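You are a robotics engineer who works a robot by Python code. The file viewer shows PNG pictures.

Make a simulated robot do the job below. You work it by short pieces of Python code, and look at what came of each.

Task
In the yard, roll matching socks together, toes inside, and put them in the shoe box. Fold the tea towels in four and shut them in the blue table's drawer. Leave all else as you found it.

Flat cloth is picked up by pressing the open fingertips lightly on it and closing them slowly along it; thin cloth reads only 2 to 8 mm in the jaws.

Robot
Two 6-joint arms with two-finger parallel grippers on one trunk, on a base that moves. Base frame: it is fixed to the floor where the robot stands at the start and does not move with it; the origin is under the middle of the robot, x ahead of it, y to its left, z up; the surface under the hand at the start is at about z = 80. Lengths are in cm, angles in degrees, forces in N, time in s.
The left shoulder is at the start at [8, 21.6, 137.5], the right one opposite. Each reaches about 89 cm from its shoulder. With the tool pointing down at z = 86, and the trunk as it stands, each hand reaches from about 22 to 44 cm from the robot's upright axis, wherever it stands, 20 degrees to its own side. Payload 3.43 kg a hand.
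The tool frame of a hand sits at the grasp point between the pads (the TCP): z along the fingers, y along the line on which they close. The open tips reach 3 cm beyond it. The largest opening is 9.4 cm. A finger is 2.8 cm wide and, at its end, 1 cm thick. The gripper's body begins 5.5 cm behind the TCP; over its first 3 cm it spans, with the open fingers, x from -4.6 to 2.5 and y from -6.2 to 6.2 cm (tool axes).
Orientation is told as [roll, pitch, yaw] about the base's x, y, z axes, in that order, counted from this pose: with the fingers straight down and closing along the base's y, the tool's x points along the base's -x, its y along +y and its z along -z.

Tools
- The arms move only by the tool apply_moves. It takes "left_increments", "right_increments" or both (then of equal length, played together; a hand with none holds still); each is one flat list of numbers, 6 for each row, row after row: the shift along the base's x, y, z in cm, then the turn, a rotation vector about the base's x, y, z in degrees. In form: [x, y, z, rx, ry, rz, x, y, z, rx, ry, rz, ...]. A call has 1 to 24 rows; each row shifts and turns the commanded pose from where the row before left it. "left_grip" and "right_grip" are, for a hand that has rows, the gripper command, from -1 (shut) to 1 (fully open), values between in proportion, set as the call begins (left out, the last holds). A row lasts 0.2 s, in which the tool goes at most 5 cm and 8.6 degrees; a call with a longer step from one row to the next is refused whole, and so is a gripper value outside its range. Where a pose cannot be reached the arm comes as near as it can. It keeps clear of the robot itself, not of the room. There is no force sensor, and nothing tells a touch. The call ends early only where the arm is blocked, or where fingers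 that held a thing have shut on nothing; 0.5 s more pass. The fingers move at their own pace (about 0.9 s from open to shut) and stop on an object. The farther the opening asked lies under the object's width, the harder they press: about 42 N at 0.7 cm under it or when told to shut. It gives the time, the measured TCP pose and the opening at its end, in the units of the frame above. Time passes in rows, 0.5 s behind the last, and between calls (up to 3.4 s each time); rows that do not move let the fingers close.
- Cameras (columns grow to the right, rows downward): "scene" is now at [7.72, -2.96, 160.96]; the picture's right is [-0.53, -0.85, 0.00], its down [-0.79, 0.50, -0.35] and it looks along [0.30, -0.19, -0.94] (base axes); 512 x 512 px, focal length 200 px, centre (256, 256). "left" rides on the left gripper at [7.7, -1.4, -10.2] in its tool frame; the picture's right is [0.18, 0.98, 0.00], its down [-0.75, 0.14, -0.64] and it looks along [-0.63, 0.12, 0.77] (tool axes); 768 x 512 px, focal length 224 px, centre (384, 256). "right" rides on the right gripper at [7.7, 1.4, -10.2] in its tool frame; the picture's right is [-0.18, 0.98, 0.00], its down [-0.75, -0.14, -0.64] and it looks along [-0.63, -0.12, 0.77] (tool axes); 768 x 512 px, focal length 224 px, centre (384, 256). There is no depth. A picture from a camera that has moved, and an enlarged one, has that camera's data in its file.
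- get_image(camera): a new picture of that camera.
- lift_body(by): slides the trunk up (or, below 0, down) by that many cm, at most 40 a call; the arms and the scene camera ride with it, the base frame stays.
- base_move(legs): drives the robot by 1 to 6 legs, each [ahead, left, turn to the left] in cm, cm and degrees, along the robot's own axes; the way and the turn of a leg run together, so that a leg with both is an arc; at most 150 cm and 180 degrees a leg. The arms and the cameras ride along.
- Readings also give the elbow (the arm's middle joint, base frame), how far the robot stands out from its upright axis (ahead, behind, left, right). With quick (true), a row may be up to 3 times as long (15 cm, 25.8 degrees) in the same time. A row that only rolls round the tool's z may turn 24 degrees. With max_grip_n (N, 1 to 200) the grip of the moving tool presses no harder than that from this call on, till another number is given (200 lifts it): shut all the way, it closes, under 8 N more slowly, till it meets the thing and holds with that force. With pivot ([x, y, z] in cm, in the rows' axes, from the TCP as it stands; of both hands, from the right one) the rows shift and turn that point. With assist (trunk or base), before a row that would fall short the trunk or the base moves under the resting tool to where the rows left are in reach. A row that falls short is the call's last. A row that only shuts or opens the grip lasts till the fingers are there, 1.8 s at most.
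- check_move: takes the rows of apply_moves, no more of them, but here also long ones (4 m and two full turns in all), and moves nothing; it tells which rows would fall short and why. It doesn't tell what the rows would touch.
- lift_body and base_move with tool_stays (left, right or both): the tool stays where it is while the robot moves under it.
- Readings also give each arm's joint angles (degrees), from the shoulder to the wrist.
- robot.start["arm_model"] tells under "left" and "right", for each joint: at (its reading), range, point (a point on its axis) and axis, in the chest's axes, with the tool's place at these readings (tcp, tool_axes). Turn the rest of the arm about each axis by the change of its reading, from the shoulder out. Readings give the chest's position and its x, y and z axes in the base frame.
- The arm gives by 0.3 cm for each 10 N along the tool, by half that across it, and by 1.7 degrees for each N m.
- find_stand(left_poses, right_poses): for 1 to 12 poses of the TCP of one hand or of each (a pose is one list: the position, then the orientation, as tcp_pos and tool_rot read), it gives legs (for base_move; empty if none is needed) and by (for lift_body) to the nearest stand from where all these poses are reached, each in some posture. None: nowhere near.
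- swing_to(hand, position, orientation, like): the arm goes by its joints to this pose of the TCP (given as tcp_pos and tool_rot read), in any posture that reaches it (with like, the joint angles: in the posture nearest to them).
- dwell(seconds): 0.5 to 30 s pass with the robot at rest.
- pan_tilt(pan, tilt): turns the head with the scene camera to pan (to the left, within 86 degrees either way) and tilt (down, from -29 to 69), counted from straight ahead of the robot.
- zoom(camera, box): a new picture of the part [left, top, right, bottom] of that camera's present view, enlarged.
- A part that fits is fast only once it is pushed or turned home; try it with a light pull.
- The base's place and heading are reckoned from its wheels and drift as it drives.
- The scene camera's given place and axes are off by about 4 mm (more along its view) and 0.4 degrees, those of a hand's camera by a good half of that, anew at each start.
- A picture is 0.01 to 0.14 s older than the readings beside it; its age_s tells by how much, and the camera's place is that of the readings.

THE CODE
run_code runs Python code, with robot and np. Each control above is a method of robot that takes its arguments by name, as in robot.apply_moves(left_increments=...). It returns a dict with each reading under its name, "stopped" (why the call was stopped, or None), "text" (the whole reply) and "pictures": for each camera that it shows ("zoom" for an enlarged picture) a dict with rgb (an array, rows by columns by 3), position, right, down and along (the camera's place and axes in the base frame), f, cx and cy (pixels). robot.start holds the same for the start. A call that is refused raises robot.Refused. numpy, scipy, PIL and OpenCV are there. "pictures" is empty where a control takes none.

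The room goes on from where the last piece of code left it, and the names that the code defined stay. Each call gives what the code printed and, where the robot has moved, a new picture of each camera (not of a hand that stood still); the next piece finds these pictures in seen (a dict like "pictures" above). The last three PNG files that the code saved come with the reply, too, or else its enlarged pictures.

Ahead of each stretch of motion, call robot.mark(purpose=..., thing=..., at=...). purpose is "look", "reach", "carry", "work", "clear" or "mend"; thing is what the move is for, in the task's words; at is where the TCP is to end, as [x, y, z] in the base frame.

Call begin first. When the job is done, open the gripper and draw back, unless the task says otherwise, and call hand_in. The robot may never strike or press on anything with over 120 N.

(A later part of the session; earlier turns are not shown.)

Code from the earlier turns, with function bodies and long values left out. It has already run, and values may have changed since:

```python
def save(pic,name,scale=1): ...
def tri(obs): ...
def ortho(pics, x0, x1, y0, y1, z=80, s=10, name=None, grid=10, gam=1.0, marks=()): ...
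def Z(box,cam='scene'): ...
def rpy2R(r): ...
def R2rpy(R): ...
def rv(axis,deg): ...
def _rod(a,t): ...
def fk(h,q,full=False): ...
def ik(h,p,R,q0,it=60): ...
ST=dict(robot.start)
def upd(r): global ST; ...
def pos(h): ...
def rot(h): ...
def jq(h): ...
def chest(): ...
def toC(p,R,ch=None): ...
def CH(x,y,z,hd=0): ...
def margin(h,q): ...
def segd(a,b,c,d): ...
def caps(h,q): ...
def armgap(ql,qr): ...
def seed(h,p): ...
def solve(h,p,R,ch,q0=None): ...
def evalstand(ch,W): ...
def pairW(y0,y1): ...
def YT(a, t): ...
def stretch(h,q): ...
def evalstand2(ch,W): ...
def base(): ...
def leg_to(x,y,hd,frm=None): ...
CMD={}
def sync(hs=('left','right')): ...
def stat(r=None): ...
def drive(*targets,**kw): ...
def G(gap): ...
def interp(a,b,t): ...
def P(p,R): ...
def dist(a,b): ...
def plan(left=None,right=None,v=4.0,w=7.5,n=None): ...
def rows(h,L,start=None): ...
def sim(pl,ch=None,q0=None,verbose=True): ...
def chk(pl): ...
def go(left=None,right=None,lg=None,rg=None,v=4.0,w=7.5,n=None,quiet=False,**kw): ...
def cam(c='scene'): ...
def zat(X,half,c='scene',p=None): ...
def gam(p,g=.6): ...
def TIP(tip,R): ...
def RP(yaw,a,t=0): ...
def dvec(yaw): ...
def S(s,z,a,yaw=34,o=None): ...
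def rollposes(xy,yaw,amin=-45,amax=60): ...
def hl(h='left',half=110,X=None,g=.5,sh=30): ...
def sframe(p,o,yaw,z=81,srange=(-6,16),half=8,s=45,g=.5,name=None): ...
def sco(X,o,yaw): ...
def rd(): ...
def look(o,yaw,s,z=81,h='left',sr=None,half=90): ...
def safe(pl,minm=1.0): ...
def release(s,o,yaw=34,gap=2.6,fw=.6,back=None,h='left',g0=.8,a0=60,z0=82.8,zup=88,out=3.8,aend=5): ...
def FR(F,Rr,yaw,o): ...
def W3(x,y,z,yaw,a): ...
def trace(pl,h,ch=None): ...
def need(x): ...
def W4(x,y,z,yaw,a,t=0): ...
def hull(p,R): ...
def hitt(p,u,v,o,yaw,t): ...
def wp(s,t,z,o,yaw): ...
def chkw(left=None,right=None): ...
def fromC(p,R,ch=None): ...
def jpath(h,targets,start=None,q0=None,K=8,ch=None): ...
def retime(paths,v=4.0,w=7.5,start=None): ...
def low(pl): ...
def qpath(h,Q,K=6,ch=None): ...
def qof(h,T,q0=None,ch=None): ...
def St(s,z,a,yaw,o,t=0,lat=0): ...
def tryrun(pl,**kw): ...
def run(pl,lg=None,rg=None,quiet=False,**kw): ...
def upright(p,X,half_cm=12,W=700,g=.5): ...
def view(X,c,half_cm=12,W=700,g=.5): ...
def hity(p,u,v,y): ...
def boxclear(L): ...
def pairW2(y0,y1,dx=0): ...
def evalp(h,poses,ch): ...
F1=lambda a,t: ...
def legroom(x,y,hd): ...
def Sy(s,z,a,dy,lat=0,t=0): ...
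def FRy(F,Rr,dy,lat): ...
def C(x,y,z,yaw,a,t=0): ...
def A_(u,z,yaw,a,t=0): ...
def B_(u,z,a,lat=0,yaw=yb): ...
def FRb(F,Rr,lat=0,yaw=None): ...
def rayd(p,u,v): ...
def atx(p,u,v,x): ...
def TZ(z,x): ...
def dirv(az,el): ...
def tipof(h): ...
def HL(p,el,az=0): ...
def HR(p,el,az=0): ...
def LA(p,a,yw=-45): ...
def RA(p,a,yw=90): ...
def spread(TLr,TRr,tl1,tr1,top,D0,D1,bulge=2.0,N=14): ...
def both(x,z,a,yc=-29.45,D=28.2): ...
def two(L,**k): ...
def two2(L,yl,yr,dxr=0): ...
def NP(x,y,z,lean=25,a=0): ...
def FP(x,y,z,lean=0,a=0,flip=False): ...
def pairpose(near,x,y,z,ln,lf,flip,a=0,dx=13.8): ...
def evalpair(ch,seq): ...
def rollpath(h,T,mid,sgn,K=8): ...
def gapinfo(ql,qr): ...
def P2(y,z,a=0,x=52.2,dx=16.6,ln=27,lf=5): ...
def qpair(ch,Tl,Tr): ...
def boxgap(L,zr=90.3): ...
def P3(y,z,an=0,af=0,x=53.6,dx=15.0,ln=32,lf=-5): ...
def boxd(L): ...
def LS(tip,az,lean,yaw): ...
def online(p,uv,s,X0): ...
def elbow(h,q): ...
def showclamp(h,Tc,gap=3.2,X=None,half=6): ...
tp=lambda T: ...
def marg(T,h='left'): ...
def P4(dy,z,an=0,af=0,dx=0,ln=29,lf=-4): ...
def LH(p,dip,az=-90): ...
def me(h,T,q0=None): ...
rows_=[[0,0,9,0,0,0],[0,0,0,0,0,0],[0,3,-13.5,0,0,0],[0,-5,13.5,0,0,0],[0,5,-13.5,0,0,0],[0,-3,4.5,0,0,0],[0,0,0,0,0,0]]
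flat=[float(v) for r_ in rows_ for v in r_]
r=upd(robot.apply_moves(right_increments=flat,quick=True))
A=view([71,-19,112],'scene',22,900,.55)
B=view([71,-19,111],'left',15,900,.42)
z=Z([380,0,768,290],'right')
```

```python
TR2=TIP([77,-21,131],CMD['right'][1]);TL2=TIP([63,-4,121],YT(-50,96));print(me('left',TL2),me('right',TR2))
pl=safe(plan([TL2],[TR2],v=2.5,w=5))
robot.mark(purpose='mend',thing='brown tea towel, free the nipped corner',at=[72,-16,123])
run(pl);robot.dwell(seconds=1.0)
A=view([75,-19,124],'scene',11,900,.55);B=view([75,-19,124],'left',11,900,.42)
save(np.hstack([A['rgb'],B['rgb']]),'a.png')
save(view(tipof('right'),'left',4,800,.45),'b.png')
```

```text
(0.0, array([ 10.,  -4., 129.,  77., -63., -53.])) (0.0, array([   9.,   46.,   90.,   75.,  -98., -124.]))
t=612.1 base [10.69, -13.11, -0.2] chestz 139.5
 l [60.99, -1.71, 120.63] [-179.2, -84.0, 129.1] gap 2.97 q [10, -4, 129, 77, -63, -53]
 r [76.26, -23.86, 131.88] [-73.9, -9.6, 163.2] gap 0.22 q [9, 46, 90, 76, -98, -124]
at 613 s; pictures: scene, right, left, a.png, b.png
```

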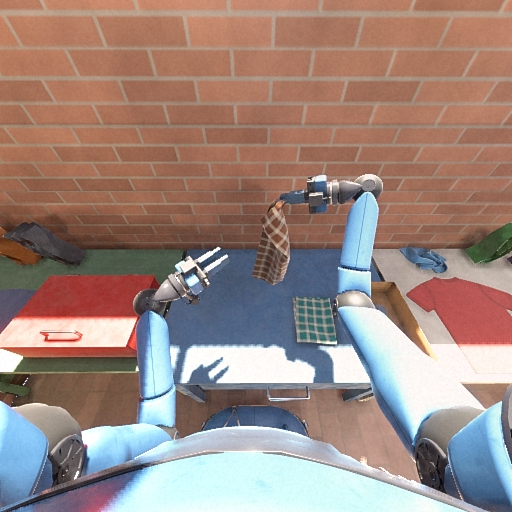

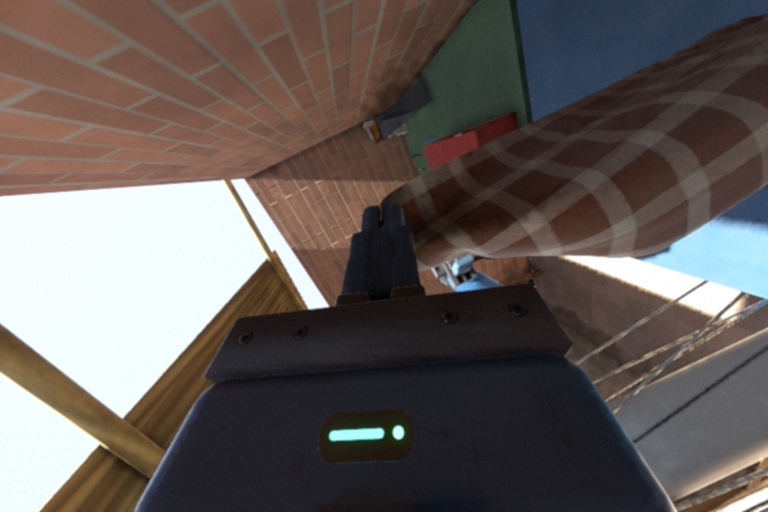

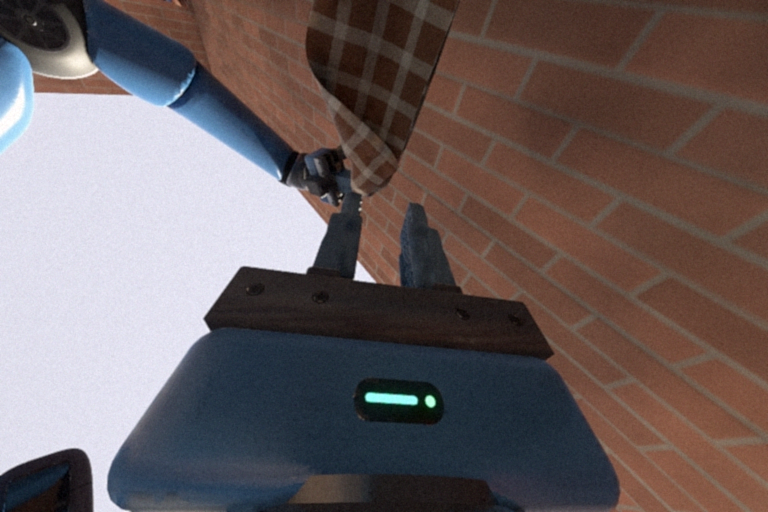

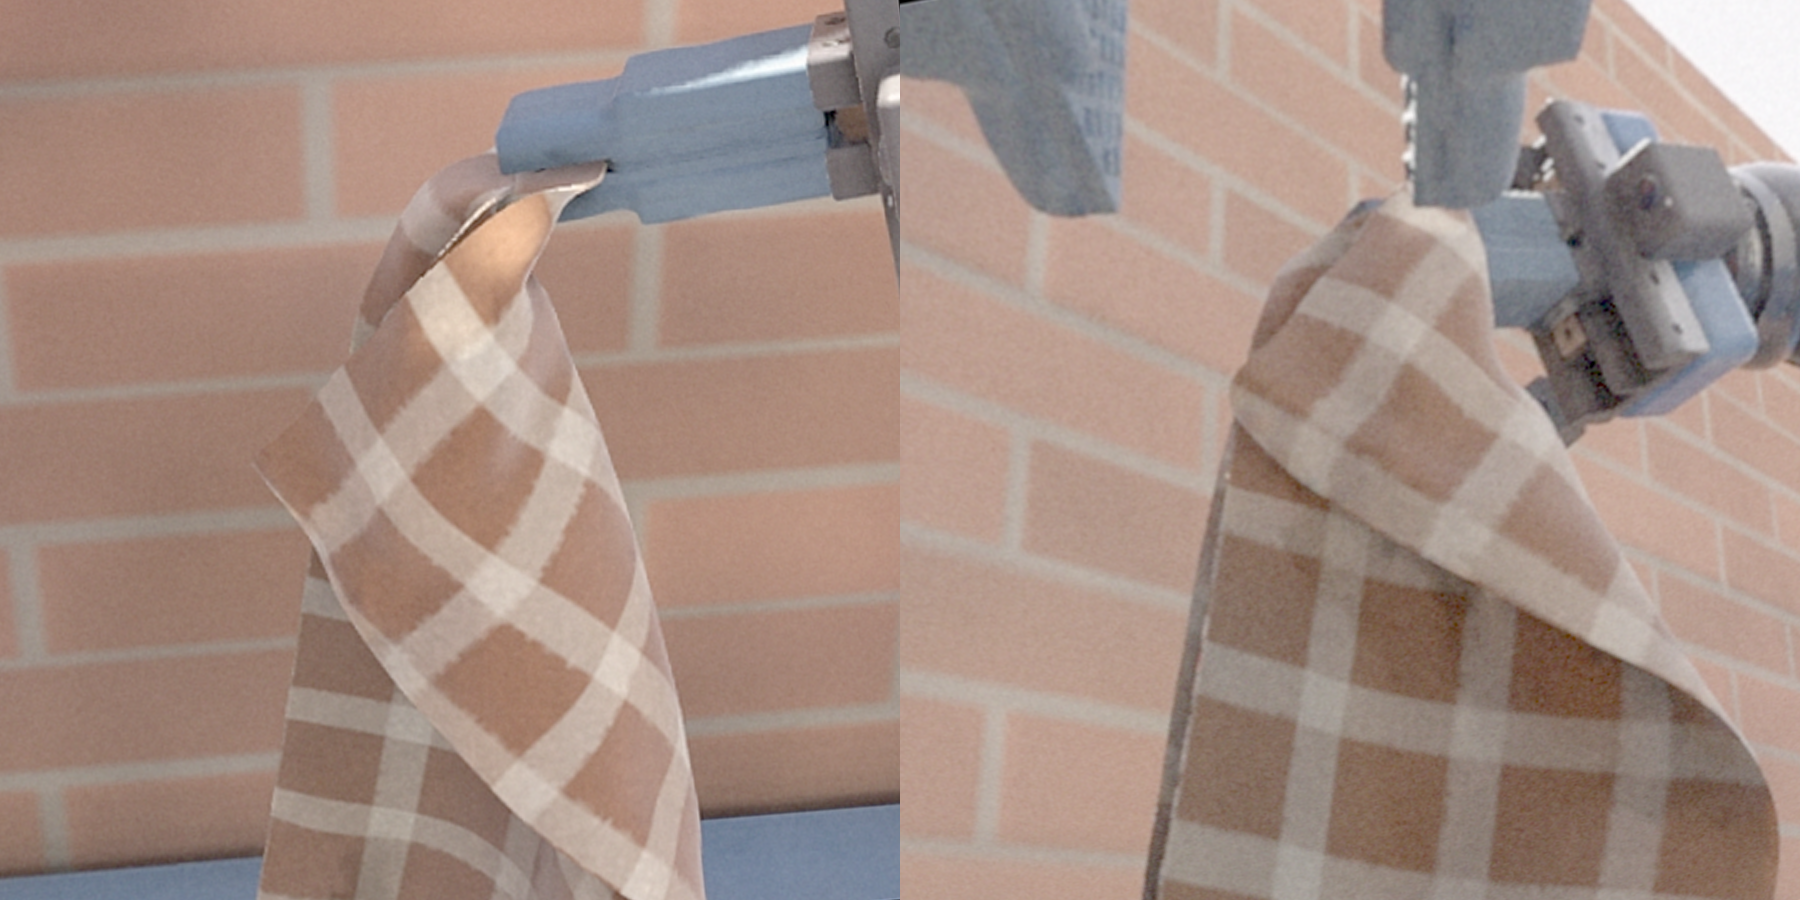

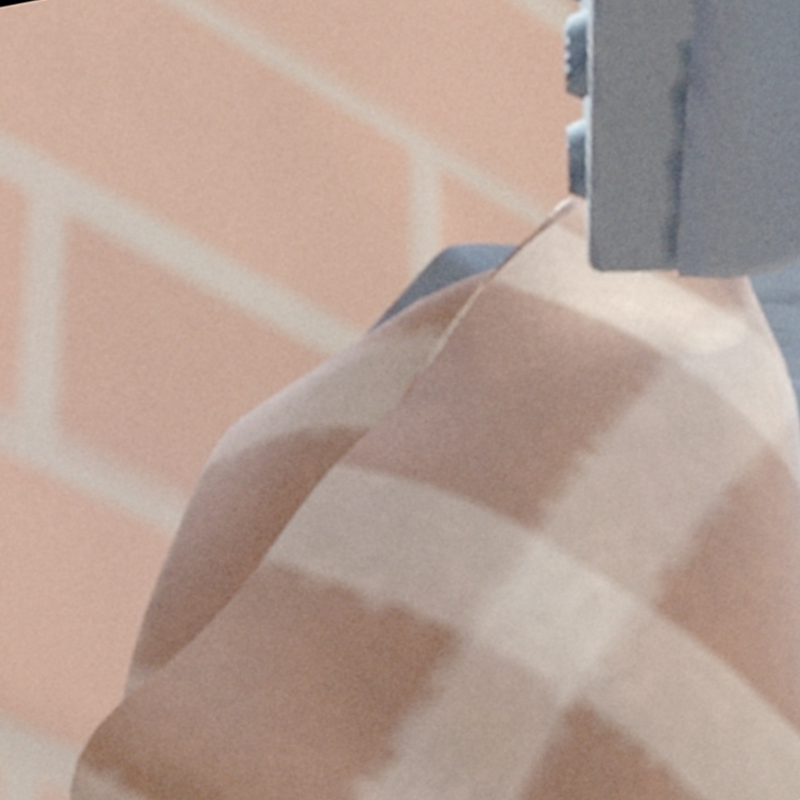

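```python
F0,e=tri([(A,253,462),(B,330,392)]);print(F0,e)
Q=[]
for a,b in(((375,470),(425,440)),((483,358),(502,330)),((497,590),(555,535)),((577,443),(633,432)),((335,380),(385,330)),((325,530),(345,430)),((428,278),(412,297))):
    X,e=tri([(A,*a),(B,*b)]);print(X.round(1),e);Q.append(X)
```

```text
[ 74.67114711 -14.37058522 124.10708628] [0.25, 0.25]
[ 74.5 -17.3 123.8] [0.22, 0.22]
[ 74.1 -19.8 127.3] [0.12, 0.12]
[ 72.5 -19.9 121.5] [0.01, 0.01]
[ 72.5 -22.2 125.2] [0.72, 0.72]
[ 74.9 -16.4 126.3] [0.15, 0.15]
[ 74.2 -15.4 122.9] [0.57, 0.57]
[ 76.  -18.6 128.4] [0.03, 0.03]
at 613 s; pictures: none, as the robot has not moved
```

```python
zd=dirv(-82,0);Rc=TZ(zd,[0,0,-1]);Tc=TIP(F0+2.7*zd+[0,0,.1],Rc);Tp=(Tc[0]-5.5*zd,Rc);print(me('left',Tc))
L,q=jpath('left',[Tp],K=8);pl=safe(retime({'left':L},v=3.3,w=7));sim(pl);print([tuple(int(v) for v in tp(b).round()) for b in pl['left']])
run(pl)
A,B=showclamp('left',Tc,3.0)
```

```text
(0.0, array([ -3.,  34.,  86.,  85., -81., -60.]))
sim rows 5 {'left': 'err 0.0 margin 25 step 9 q [  3  33  88  88 -86 -59]'} armgap 9.7
[(66, -5, 120), (68, -7, 120), (71, -9, 121), (73, -10, 122), (74, -12, 124)]
t=615.5 base [10.69, -13.11, -0.2] chestz 139.5
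 l [73.93, -8.62, 124.08] [29.5, -89.9, -111.4] gap 2.97 q [4, 33, 88, 88, -86, -59]
 r [76.34, -23.89, 131.84] [-73.9, -9.6, 163.2] gap 0.22 q [9, 46, 90, 76, -98, -124]
at 616 s; pictures: scene, left, a.png
```

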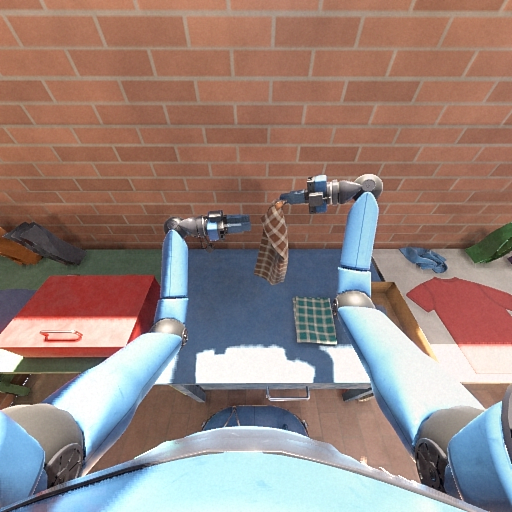

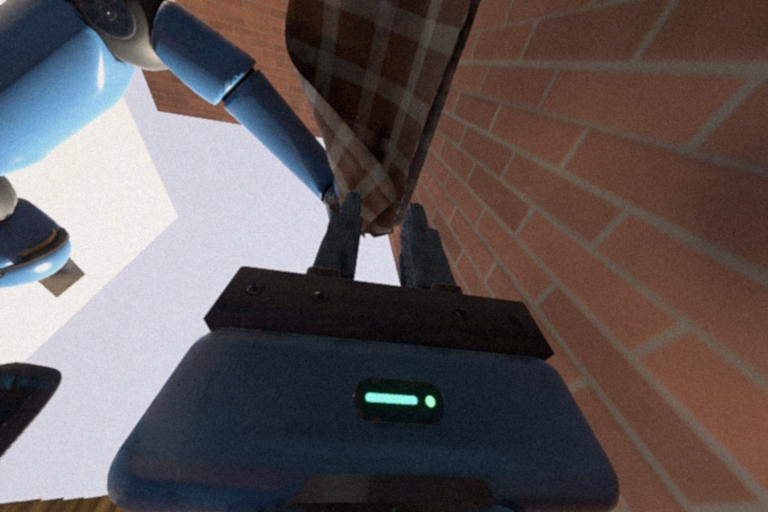

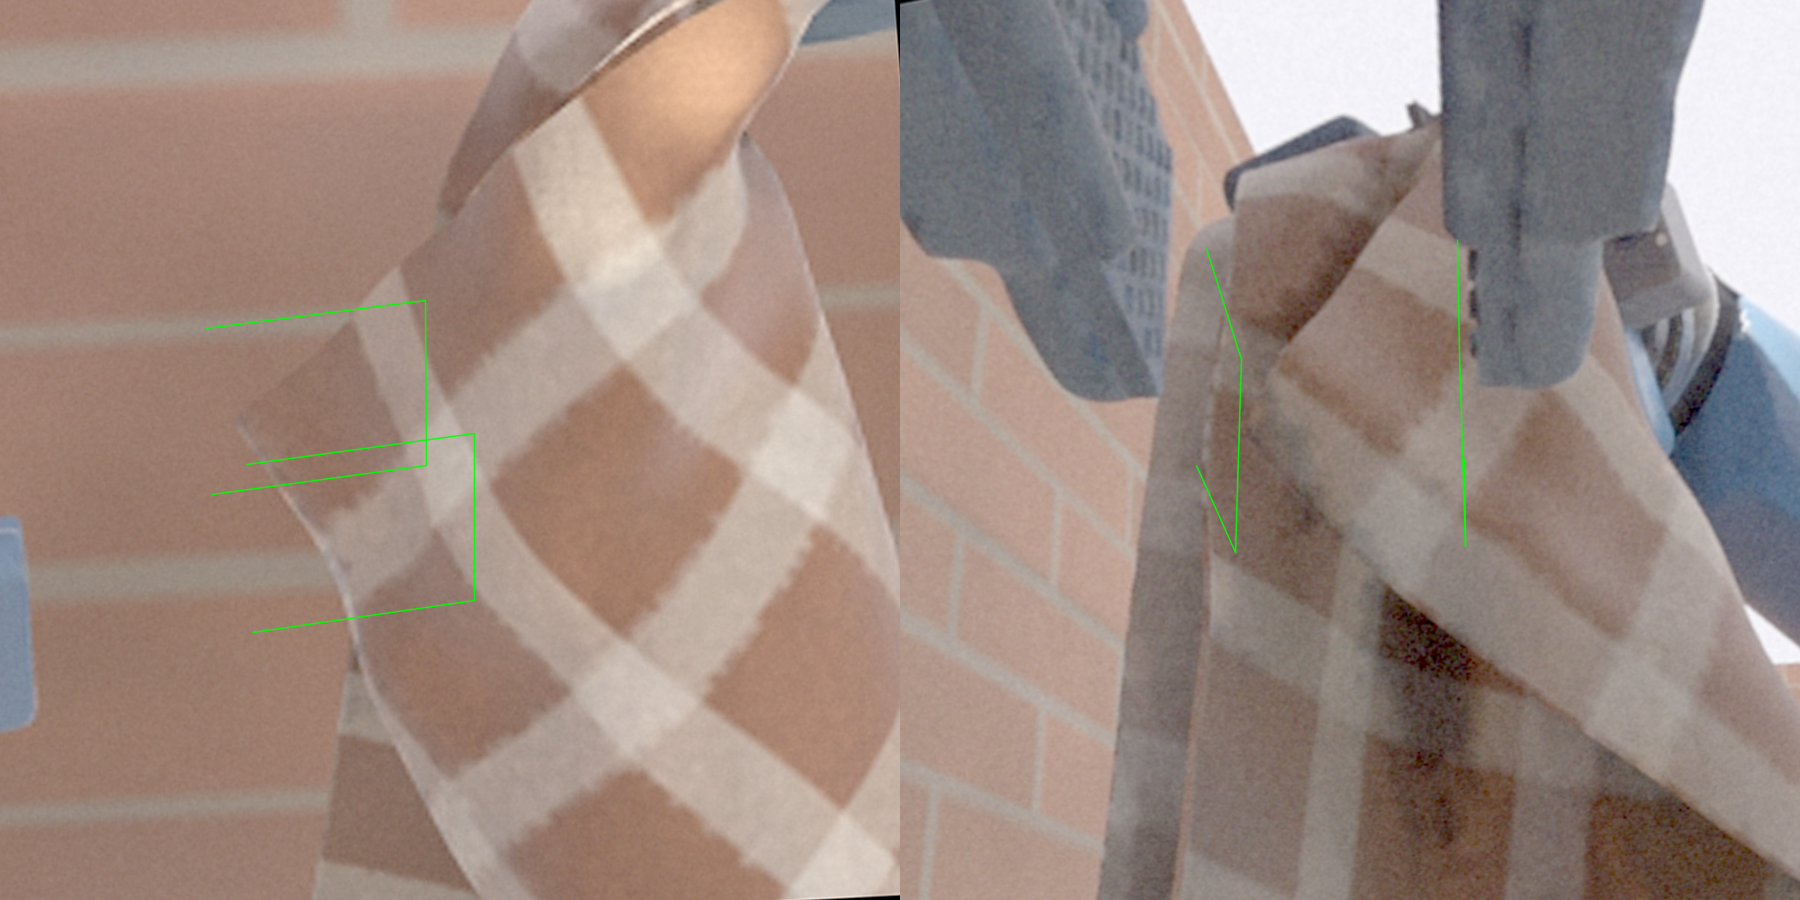

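```python
F1,e=tri([(A,237,420),(B,370,375)]);print(F1,e)
Tc=TIP(F1+2.4*zd+[-.35,0,-.1],Rc)
go(left=[Tc],v=2.0,quiet=True)
go(left=[Tc],lg=0)
tr=tipof('right');print(np.linalg.norm(tipof('left')-tr))
dv=np.array([-.5,.66,-.56]);dv/=np.linalg.norm(dv)
if 0.12<ST['left_finger_gap']<1.0:
    Rp=TZ(-dv*[1,1,.5],[0,0,-1]);T=TIP(tr+11.3*dv,Rp);print(me('left',T))
    run(safe(plan([T],[CMD['right']],v=1.5,w=6)))
A=view(tr+5*dv,'scene',9,900,.55);B=view(tr+4*dv,'left',8,900,.42);save(np.hstack([A['rgb'],B['rgb']]),'a.png')
```

```text
[ 75.55278155 -14.33313864 124.26995865] [0.2, 0.2]
t=619.0 base [10.69, -13.11, -0.2] chestz 139.5
 l [75.1, -13.67, 124.1] [30.6, -89.9, -112.5] gap 0.18 q [-2, 35, 84, 85, -81, -60]
 r [76.27, -23.87, 131.87] [-73.9, -9.6, 163.2] gap 0.22 q [9, 46, 90, 76, -98, -124]
8.197339424936828
(0.0, array([ -6.,  10., 110.,  86., -43., -66.]))
t=621.0 base [10.68, -13.1, -0.2] chestz 139.5
 l [69.57, -11.37, 123.84] [-179.7, -71.3, 126.8] gap 0.18 q [-6, 10, 110, 86, -43, -65]
 r [76.14, -23.61, 131.79] [-73.8, -9.4, 163.3] gap 0.22 q [9, 46, 91, 75, -98, -124]
at 623 s; pictures: scene, left, a.png
```

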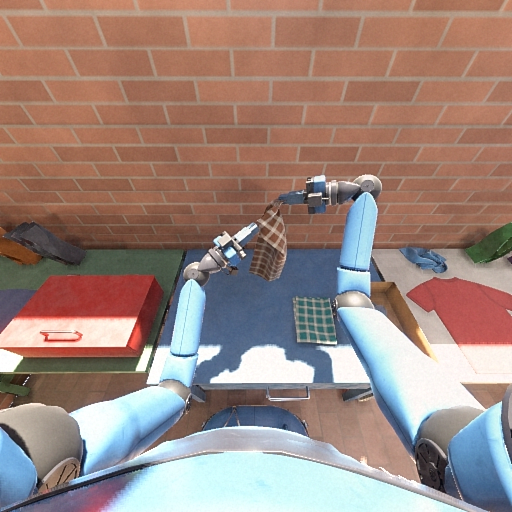

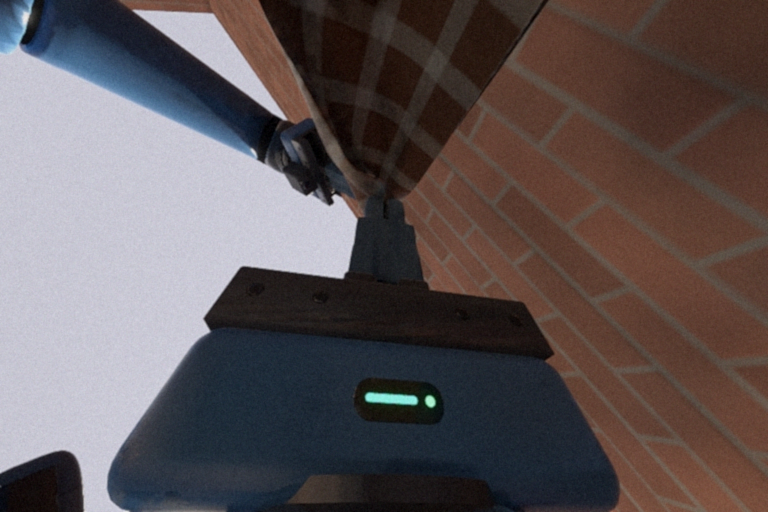

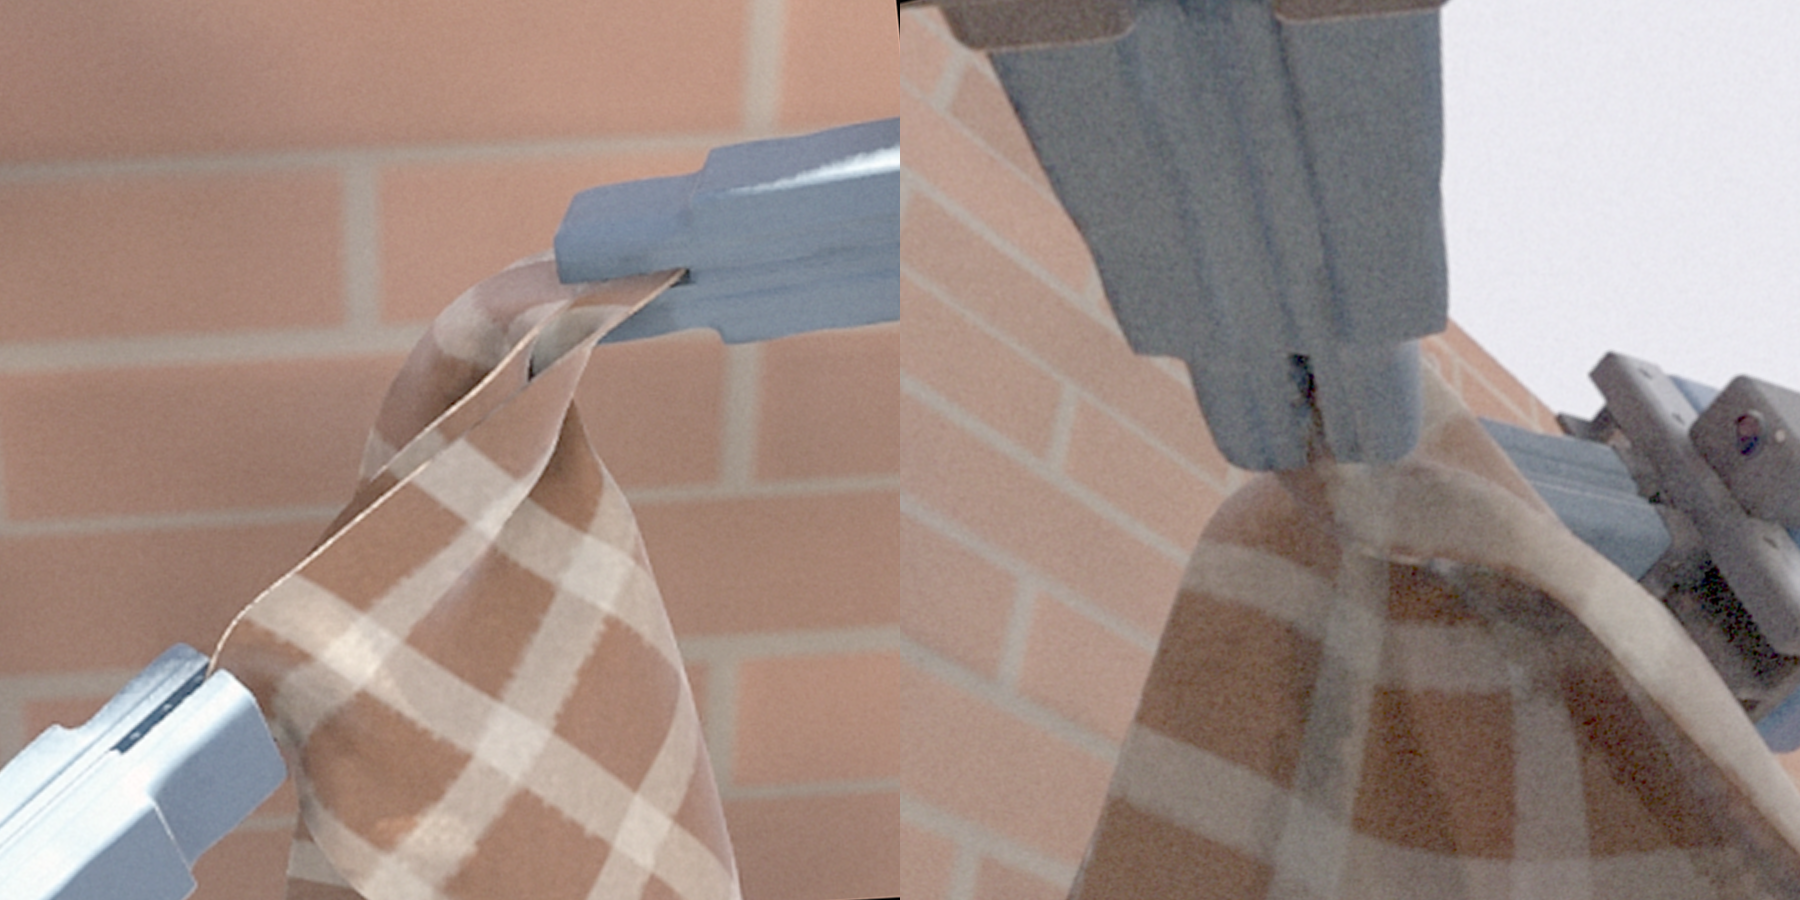

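```python
go(right=[CMD['right']],n=[2],max_grip_n=6)
A=view(tr+3*dv,'scene',7,900,.55);z=Z([345,150,475,260],'right');save(A,'a.png');save(gam(z,.45),'b.png')
print((pos('right')-CMD['right'][0]).round(2),(pos('left')-CMD['left'][0]).round(2))
```

```text
t=627.3 base [10.69, -13.11, -0.2] chestz 139.5
 l [69.62, -11.21, 123.67] [-179.3, -71.3, 126.4] gap 0.18 q [-6, 10, 110, 86, -43, -66]
 r [76.29, -23.88, 131.84] [-73.8, -9.5, 163.2] gap 0.26 q [9, 46, 90, 75, -98, -124]
[-0.01 -0.08  0.01] [-0.01  0.06 -0.04]
at 629 s; pictures: scene, a.png, b.png
```

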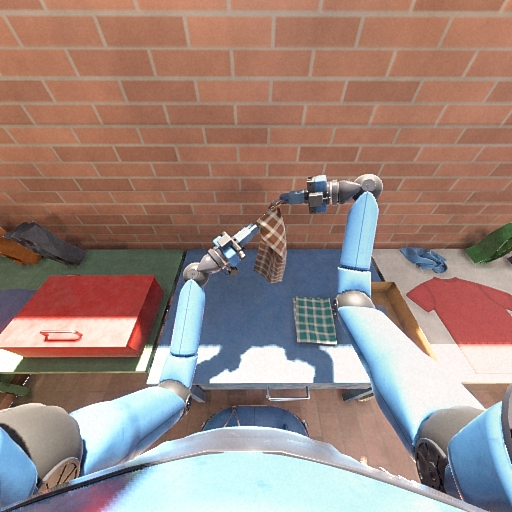

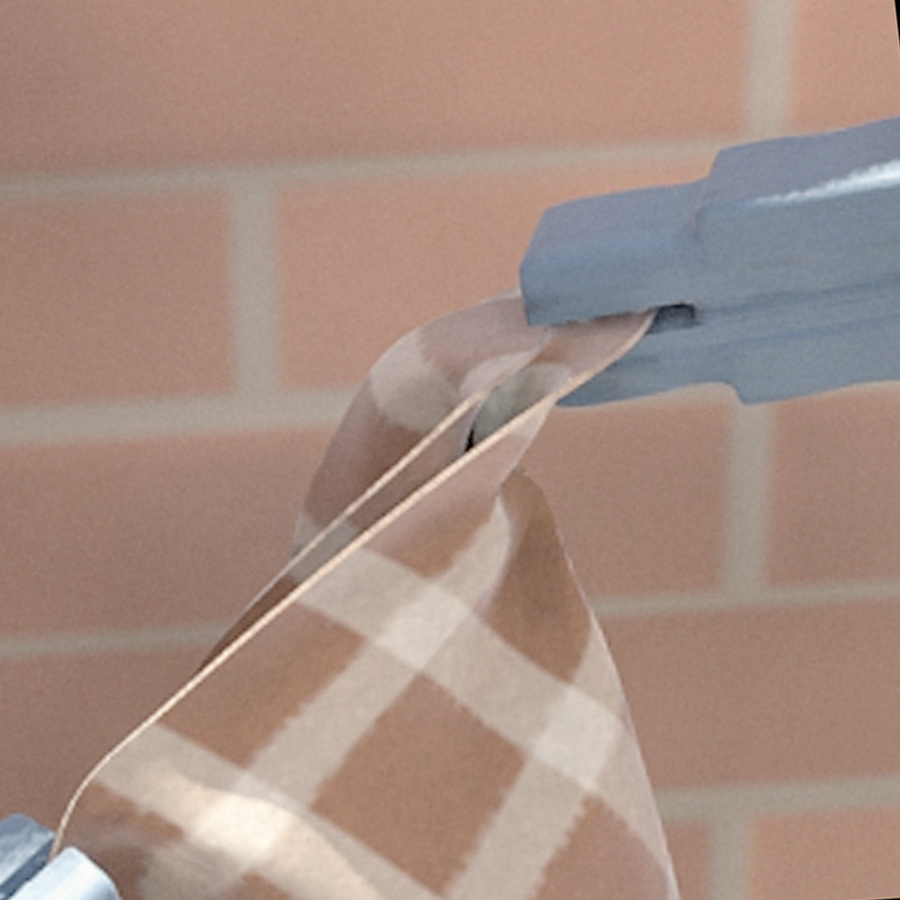

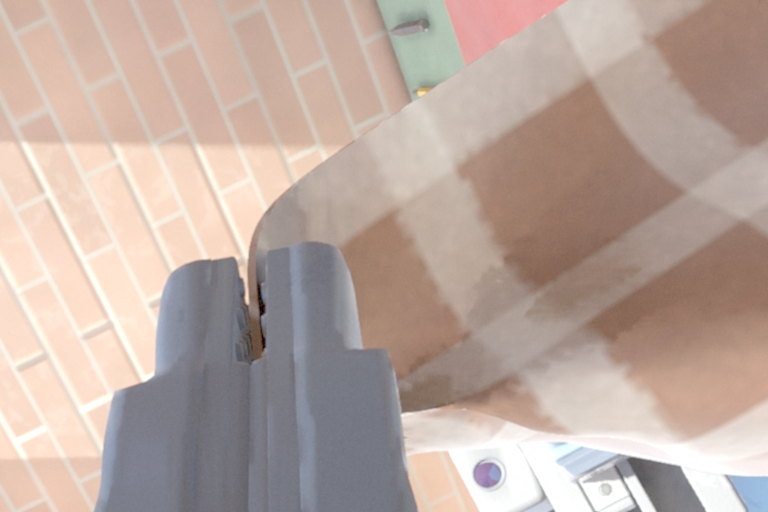

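```python
Rr=CMD['right'][1];tr=tipof('right');P2s=tr+Rr@[-1.4,0,-.3];P1s=tr+Rr@[-1.4,0,-1.5];tl=tipof('left')
d=tl-P2s;L2=np.linalg.norm(d);print(L2,np.linalg.norm(tl-P1s),Rr.T@d/L2)
dn=np.array([-.62,.62,.48]);dn/=np.linalg.norm(dn);dw=Rr@dn;print(dw)
Rp=TZ(-dw*[1,1,.45],[0,0,-1]);T1=TIP(P2s+(L2-.2)*dw,Rp);T2=TIP(P2s+(L2+.7)*dw,Rp);print(me('left',T1),np.linalg.norm(tp(T2)-P1s))
```

```text
10.781709950961625 11.667898994644192 [-0.46402221  0.52539803  0.71319069]
[-0.61906781  0.48714806 -0.61598917]
(0.0, array([-18.,   3., 119.,  61., -22., -52.])) 12.103801235357189
at 629 s; pictures: none, as the robot has not moved
```

```python
run(safe(plan([T1,T2],v=[1.2,.45],w=5)))
A=view(tr+3*dv,'scene',7,900,.55);z=Z([345,150,475,260],'right');save(A,'a.png');save(gam(z,.45),'b.png')
print((pos('right')-CMD['right'][0]).round(2),(pos('left')-CMD['left'][0]).round(2))
```

```text
t=631.9 base [10.69, -13.1, -0.2] chestz 139.5
 l [66.35, -13.51, 123.21] [179.7, -70.7, 141.8] gap 0.18 q [-17, 1, 119, 64, -22, -55]
 r [76.27, -23.82, 131.8] [-73.7, -9.5, 163.3] gap 0.26 q [9, 46, 90, 75, -98, -124]
[-0.03 -0.02 -0.03] [ 0.07  0.03 -0.04]
at 633 s; pictures: scene, left, a.png, b.png
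```

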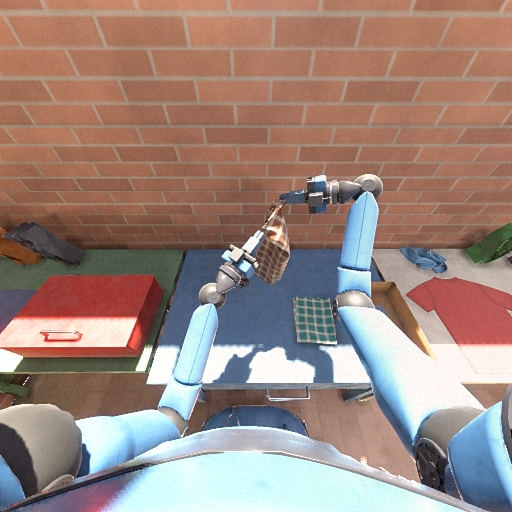

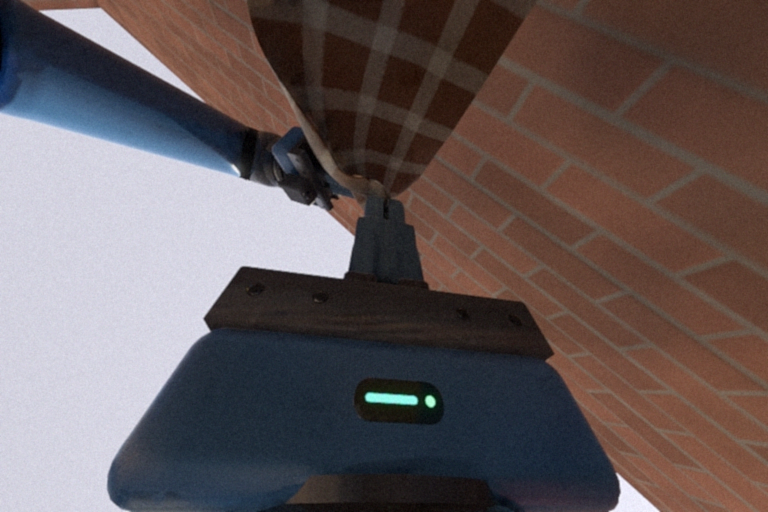

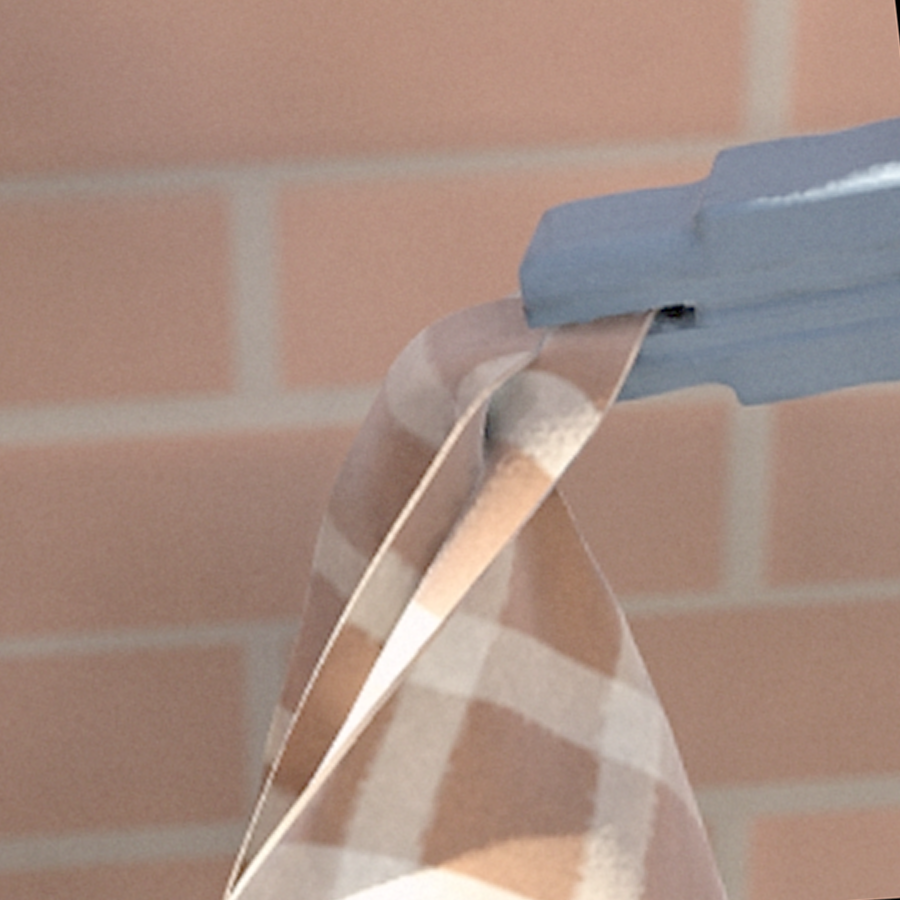

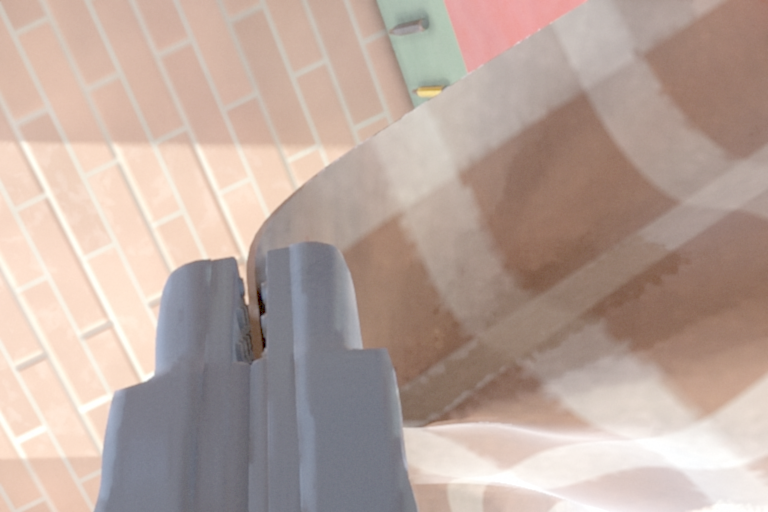

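```python
Rn=rv([0,0,1],88)@RA([0,0,0],103,80)[1];print(Rn.T@dw)
def atP2(R,P): return TIP(P-R@[-1.4,0,-.3],R)
TRn=atP2(Rn,P2s);print(me('right',TRn))
run(safe(plan(right=[TRn],v=2,w=5)),quiet=True)
tl=tipof('left');go(left=[TIP(tl+0.8*dw,CMD['left'][1])],v=.4)
A=view(tr+3*dv,'scene',7,900,.55);z=Z([345,150,475,260],'right');save(A,'a.png');save(gam(z,.45),'b.png')
print((pos('right')-CMD['right'][0]).round(2),(pos('left')-CMD['left'][0]).round(2))
```

```text
[-0.50363684  0.80453737  0.31475451]
(0.0, array([   9.,   43.,   72.,  105.,  -91., -144.]))
t=635.3 base [10.69, -13.11, -0.2] chestz 139.5
 l [65.84, -13.23, 122.81] [179.5, -70.6, 142.0] gap 0.18 q [-17, 0, 120, 66, -22, -57]
 r [76.79, -23.45, 130.51] [-103.0, -9.8, -179.7] gap 0.31 q [9, 43, 72, 104, -91, -144]
[-0.11  0.05  0.04] [ 0.06 -0.08  0.05]
at 637 s; pictures: scene, right, left, a.png, b.png
```

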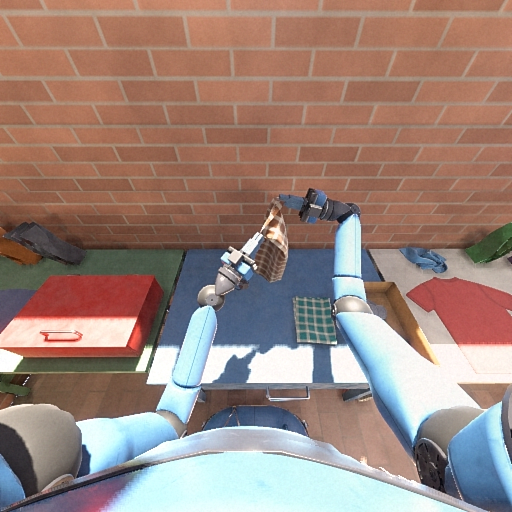

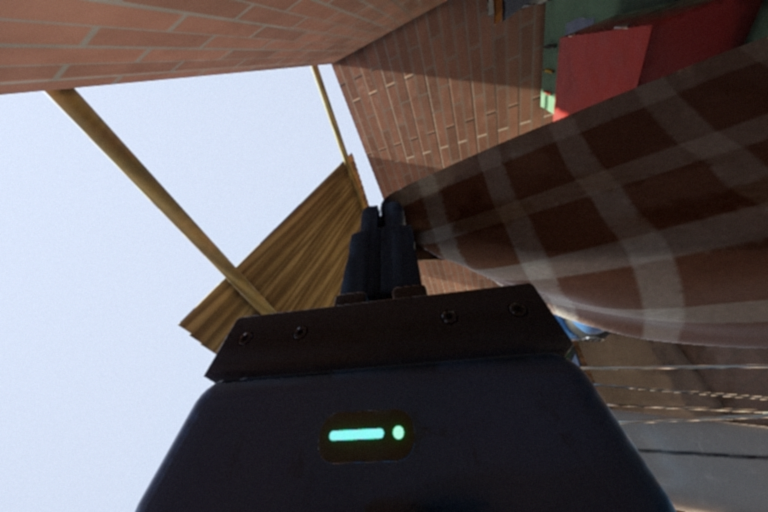

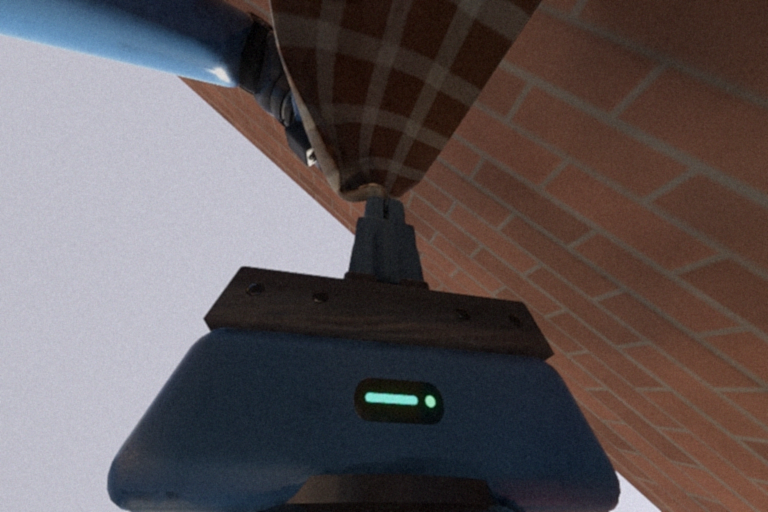

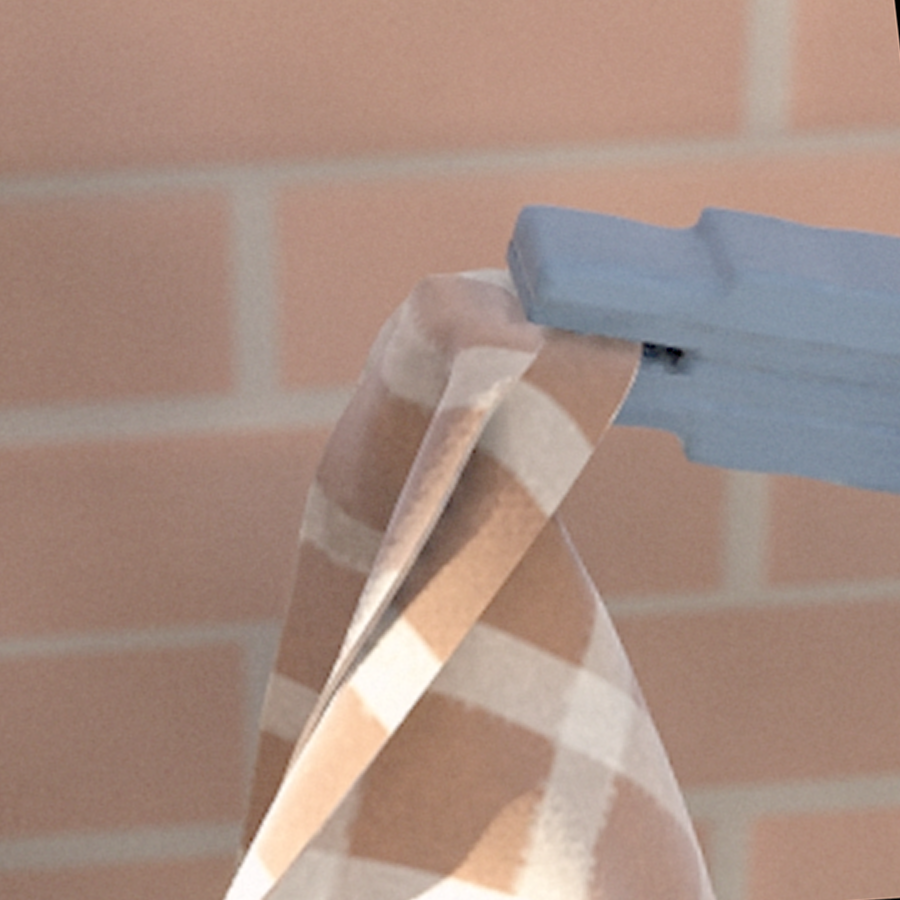

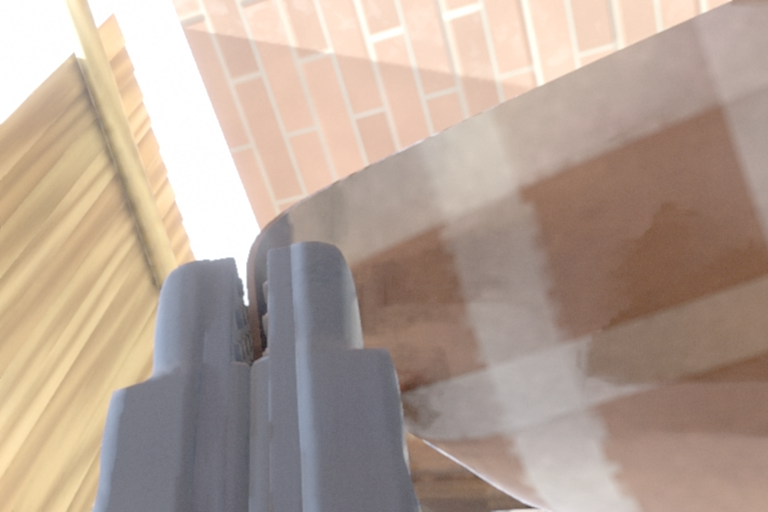

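```python
go(right=[CMD['right']],n=[1],max_grip_n=3,quiet=True)
tl=tipof('left');d2=dw+np.array([0,.1,.3]);d2/=np.linalg.norm(d2);go(left=[TIP(tl+0.8*d2,CMD['left'][1])],v=.4,max_grip_n=200)
A=view(tr+3*dv,'scene',7,900,.55);z=Z([345,150,475,260],'right');save(A,'a.png');save(gam(z,.45),'b.png')
print((pos('right')-CMD['right'][0]).round(2),(pos('left')-CMD['left'][0]).round(2))
```

```text
t=638.3 base [10.69, -13.1, -0.2] chestz 139.5
 l [65.28, -12.66, 122.48] [179.6, -70.6, 141.9] gap 0.18 q [-16, -1, 121, 68, -22, -59]
 r [76.77, -23.49, 130.47] [-103.3, -9.7, -179.5] gap 0.31 q [9, 43, 72, 105, -91, -144]
[-0.13  0.01 -0.  ] [ 0.04 -0.03  0.  ]
at 640 s; pictures: scene, left, a.png, b.png
```

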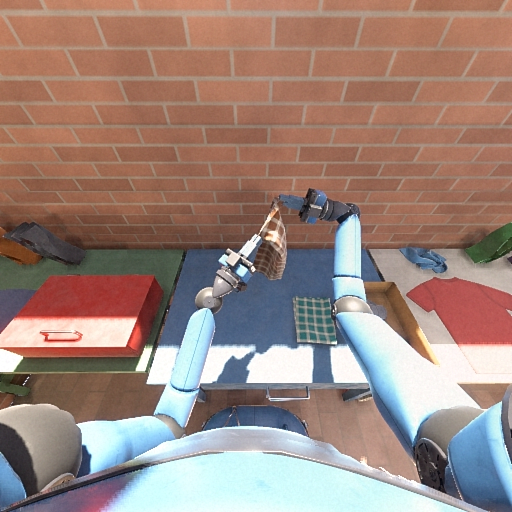

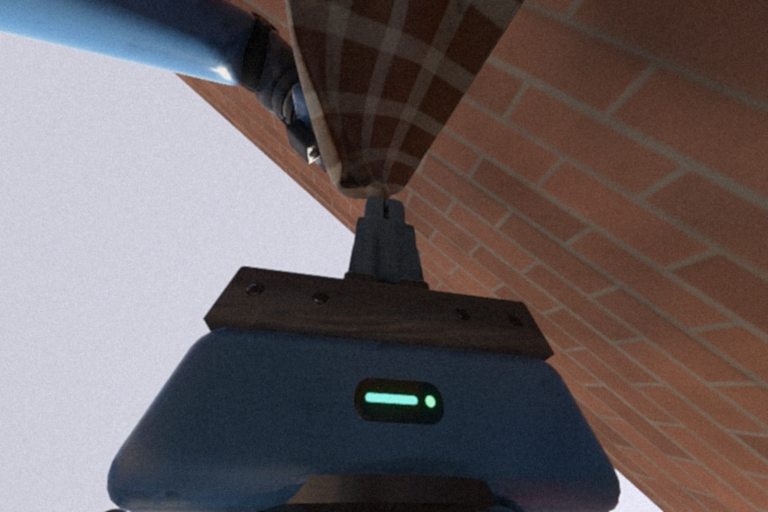

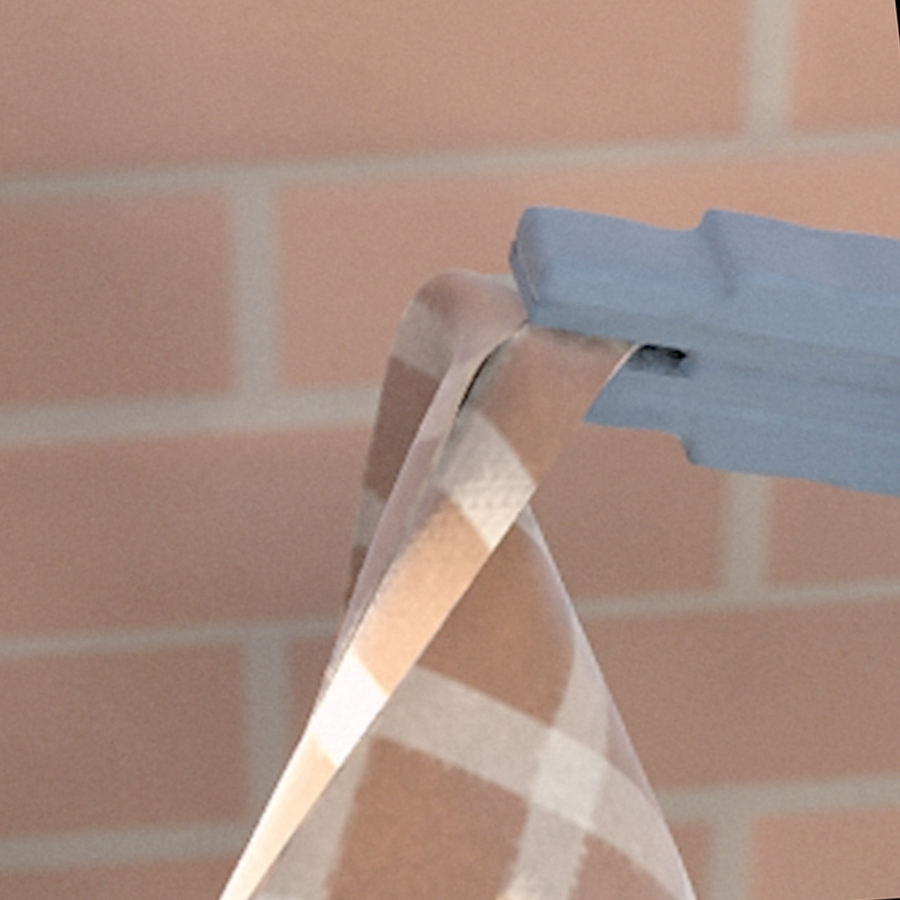

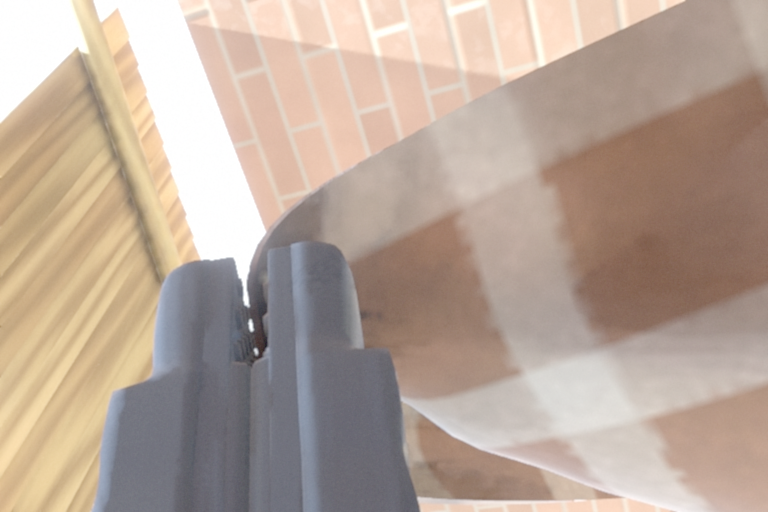

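```python
tl=tipof('left');go(left=[TIP(tl+0.45*d2,CMD['left'][1])],v=.45)
A=view(tr+3*dv,'scene',7,900,.55);z=Z([345,150,475,260],'right');save(A,'a.png');save(gam(z,.45),'b.png')
print((pos('right')-CMD['right'][0]).round(2),(pos('left')-CMD['left'][0]).round(2))
```

```text
t=643.2 base [10.69, -13.11, -0.2] chestz 139.5
 l [65.04, -12.39, 122.4] [179.4, -70.5, 142.1] gap 0.18 q [-16, -2, 121, 69, -23, -60]
 r [76.73, -23.41, 130.42] [-103.2, -9.7, -179.4] gap 0.35 q [9, 43, 72, 105, -91, -144]
[-0.17  0.09 -0.05] [ 0.11 -0.05  0.08]
at 644 s; pictures: scene, a.png, b.png
```

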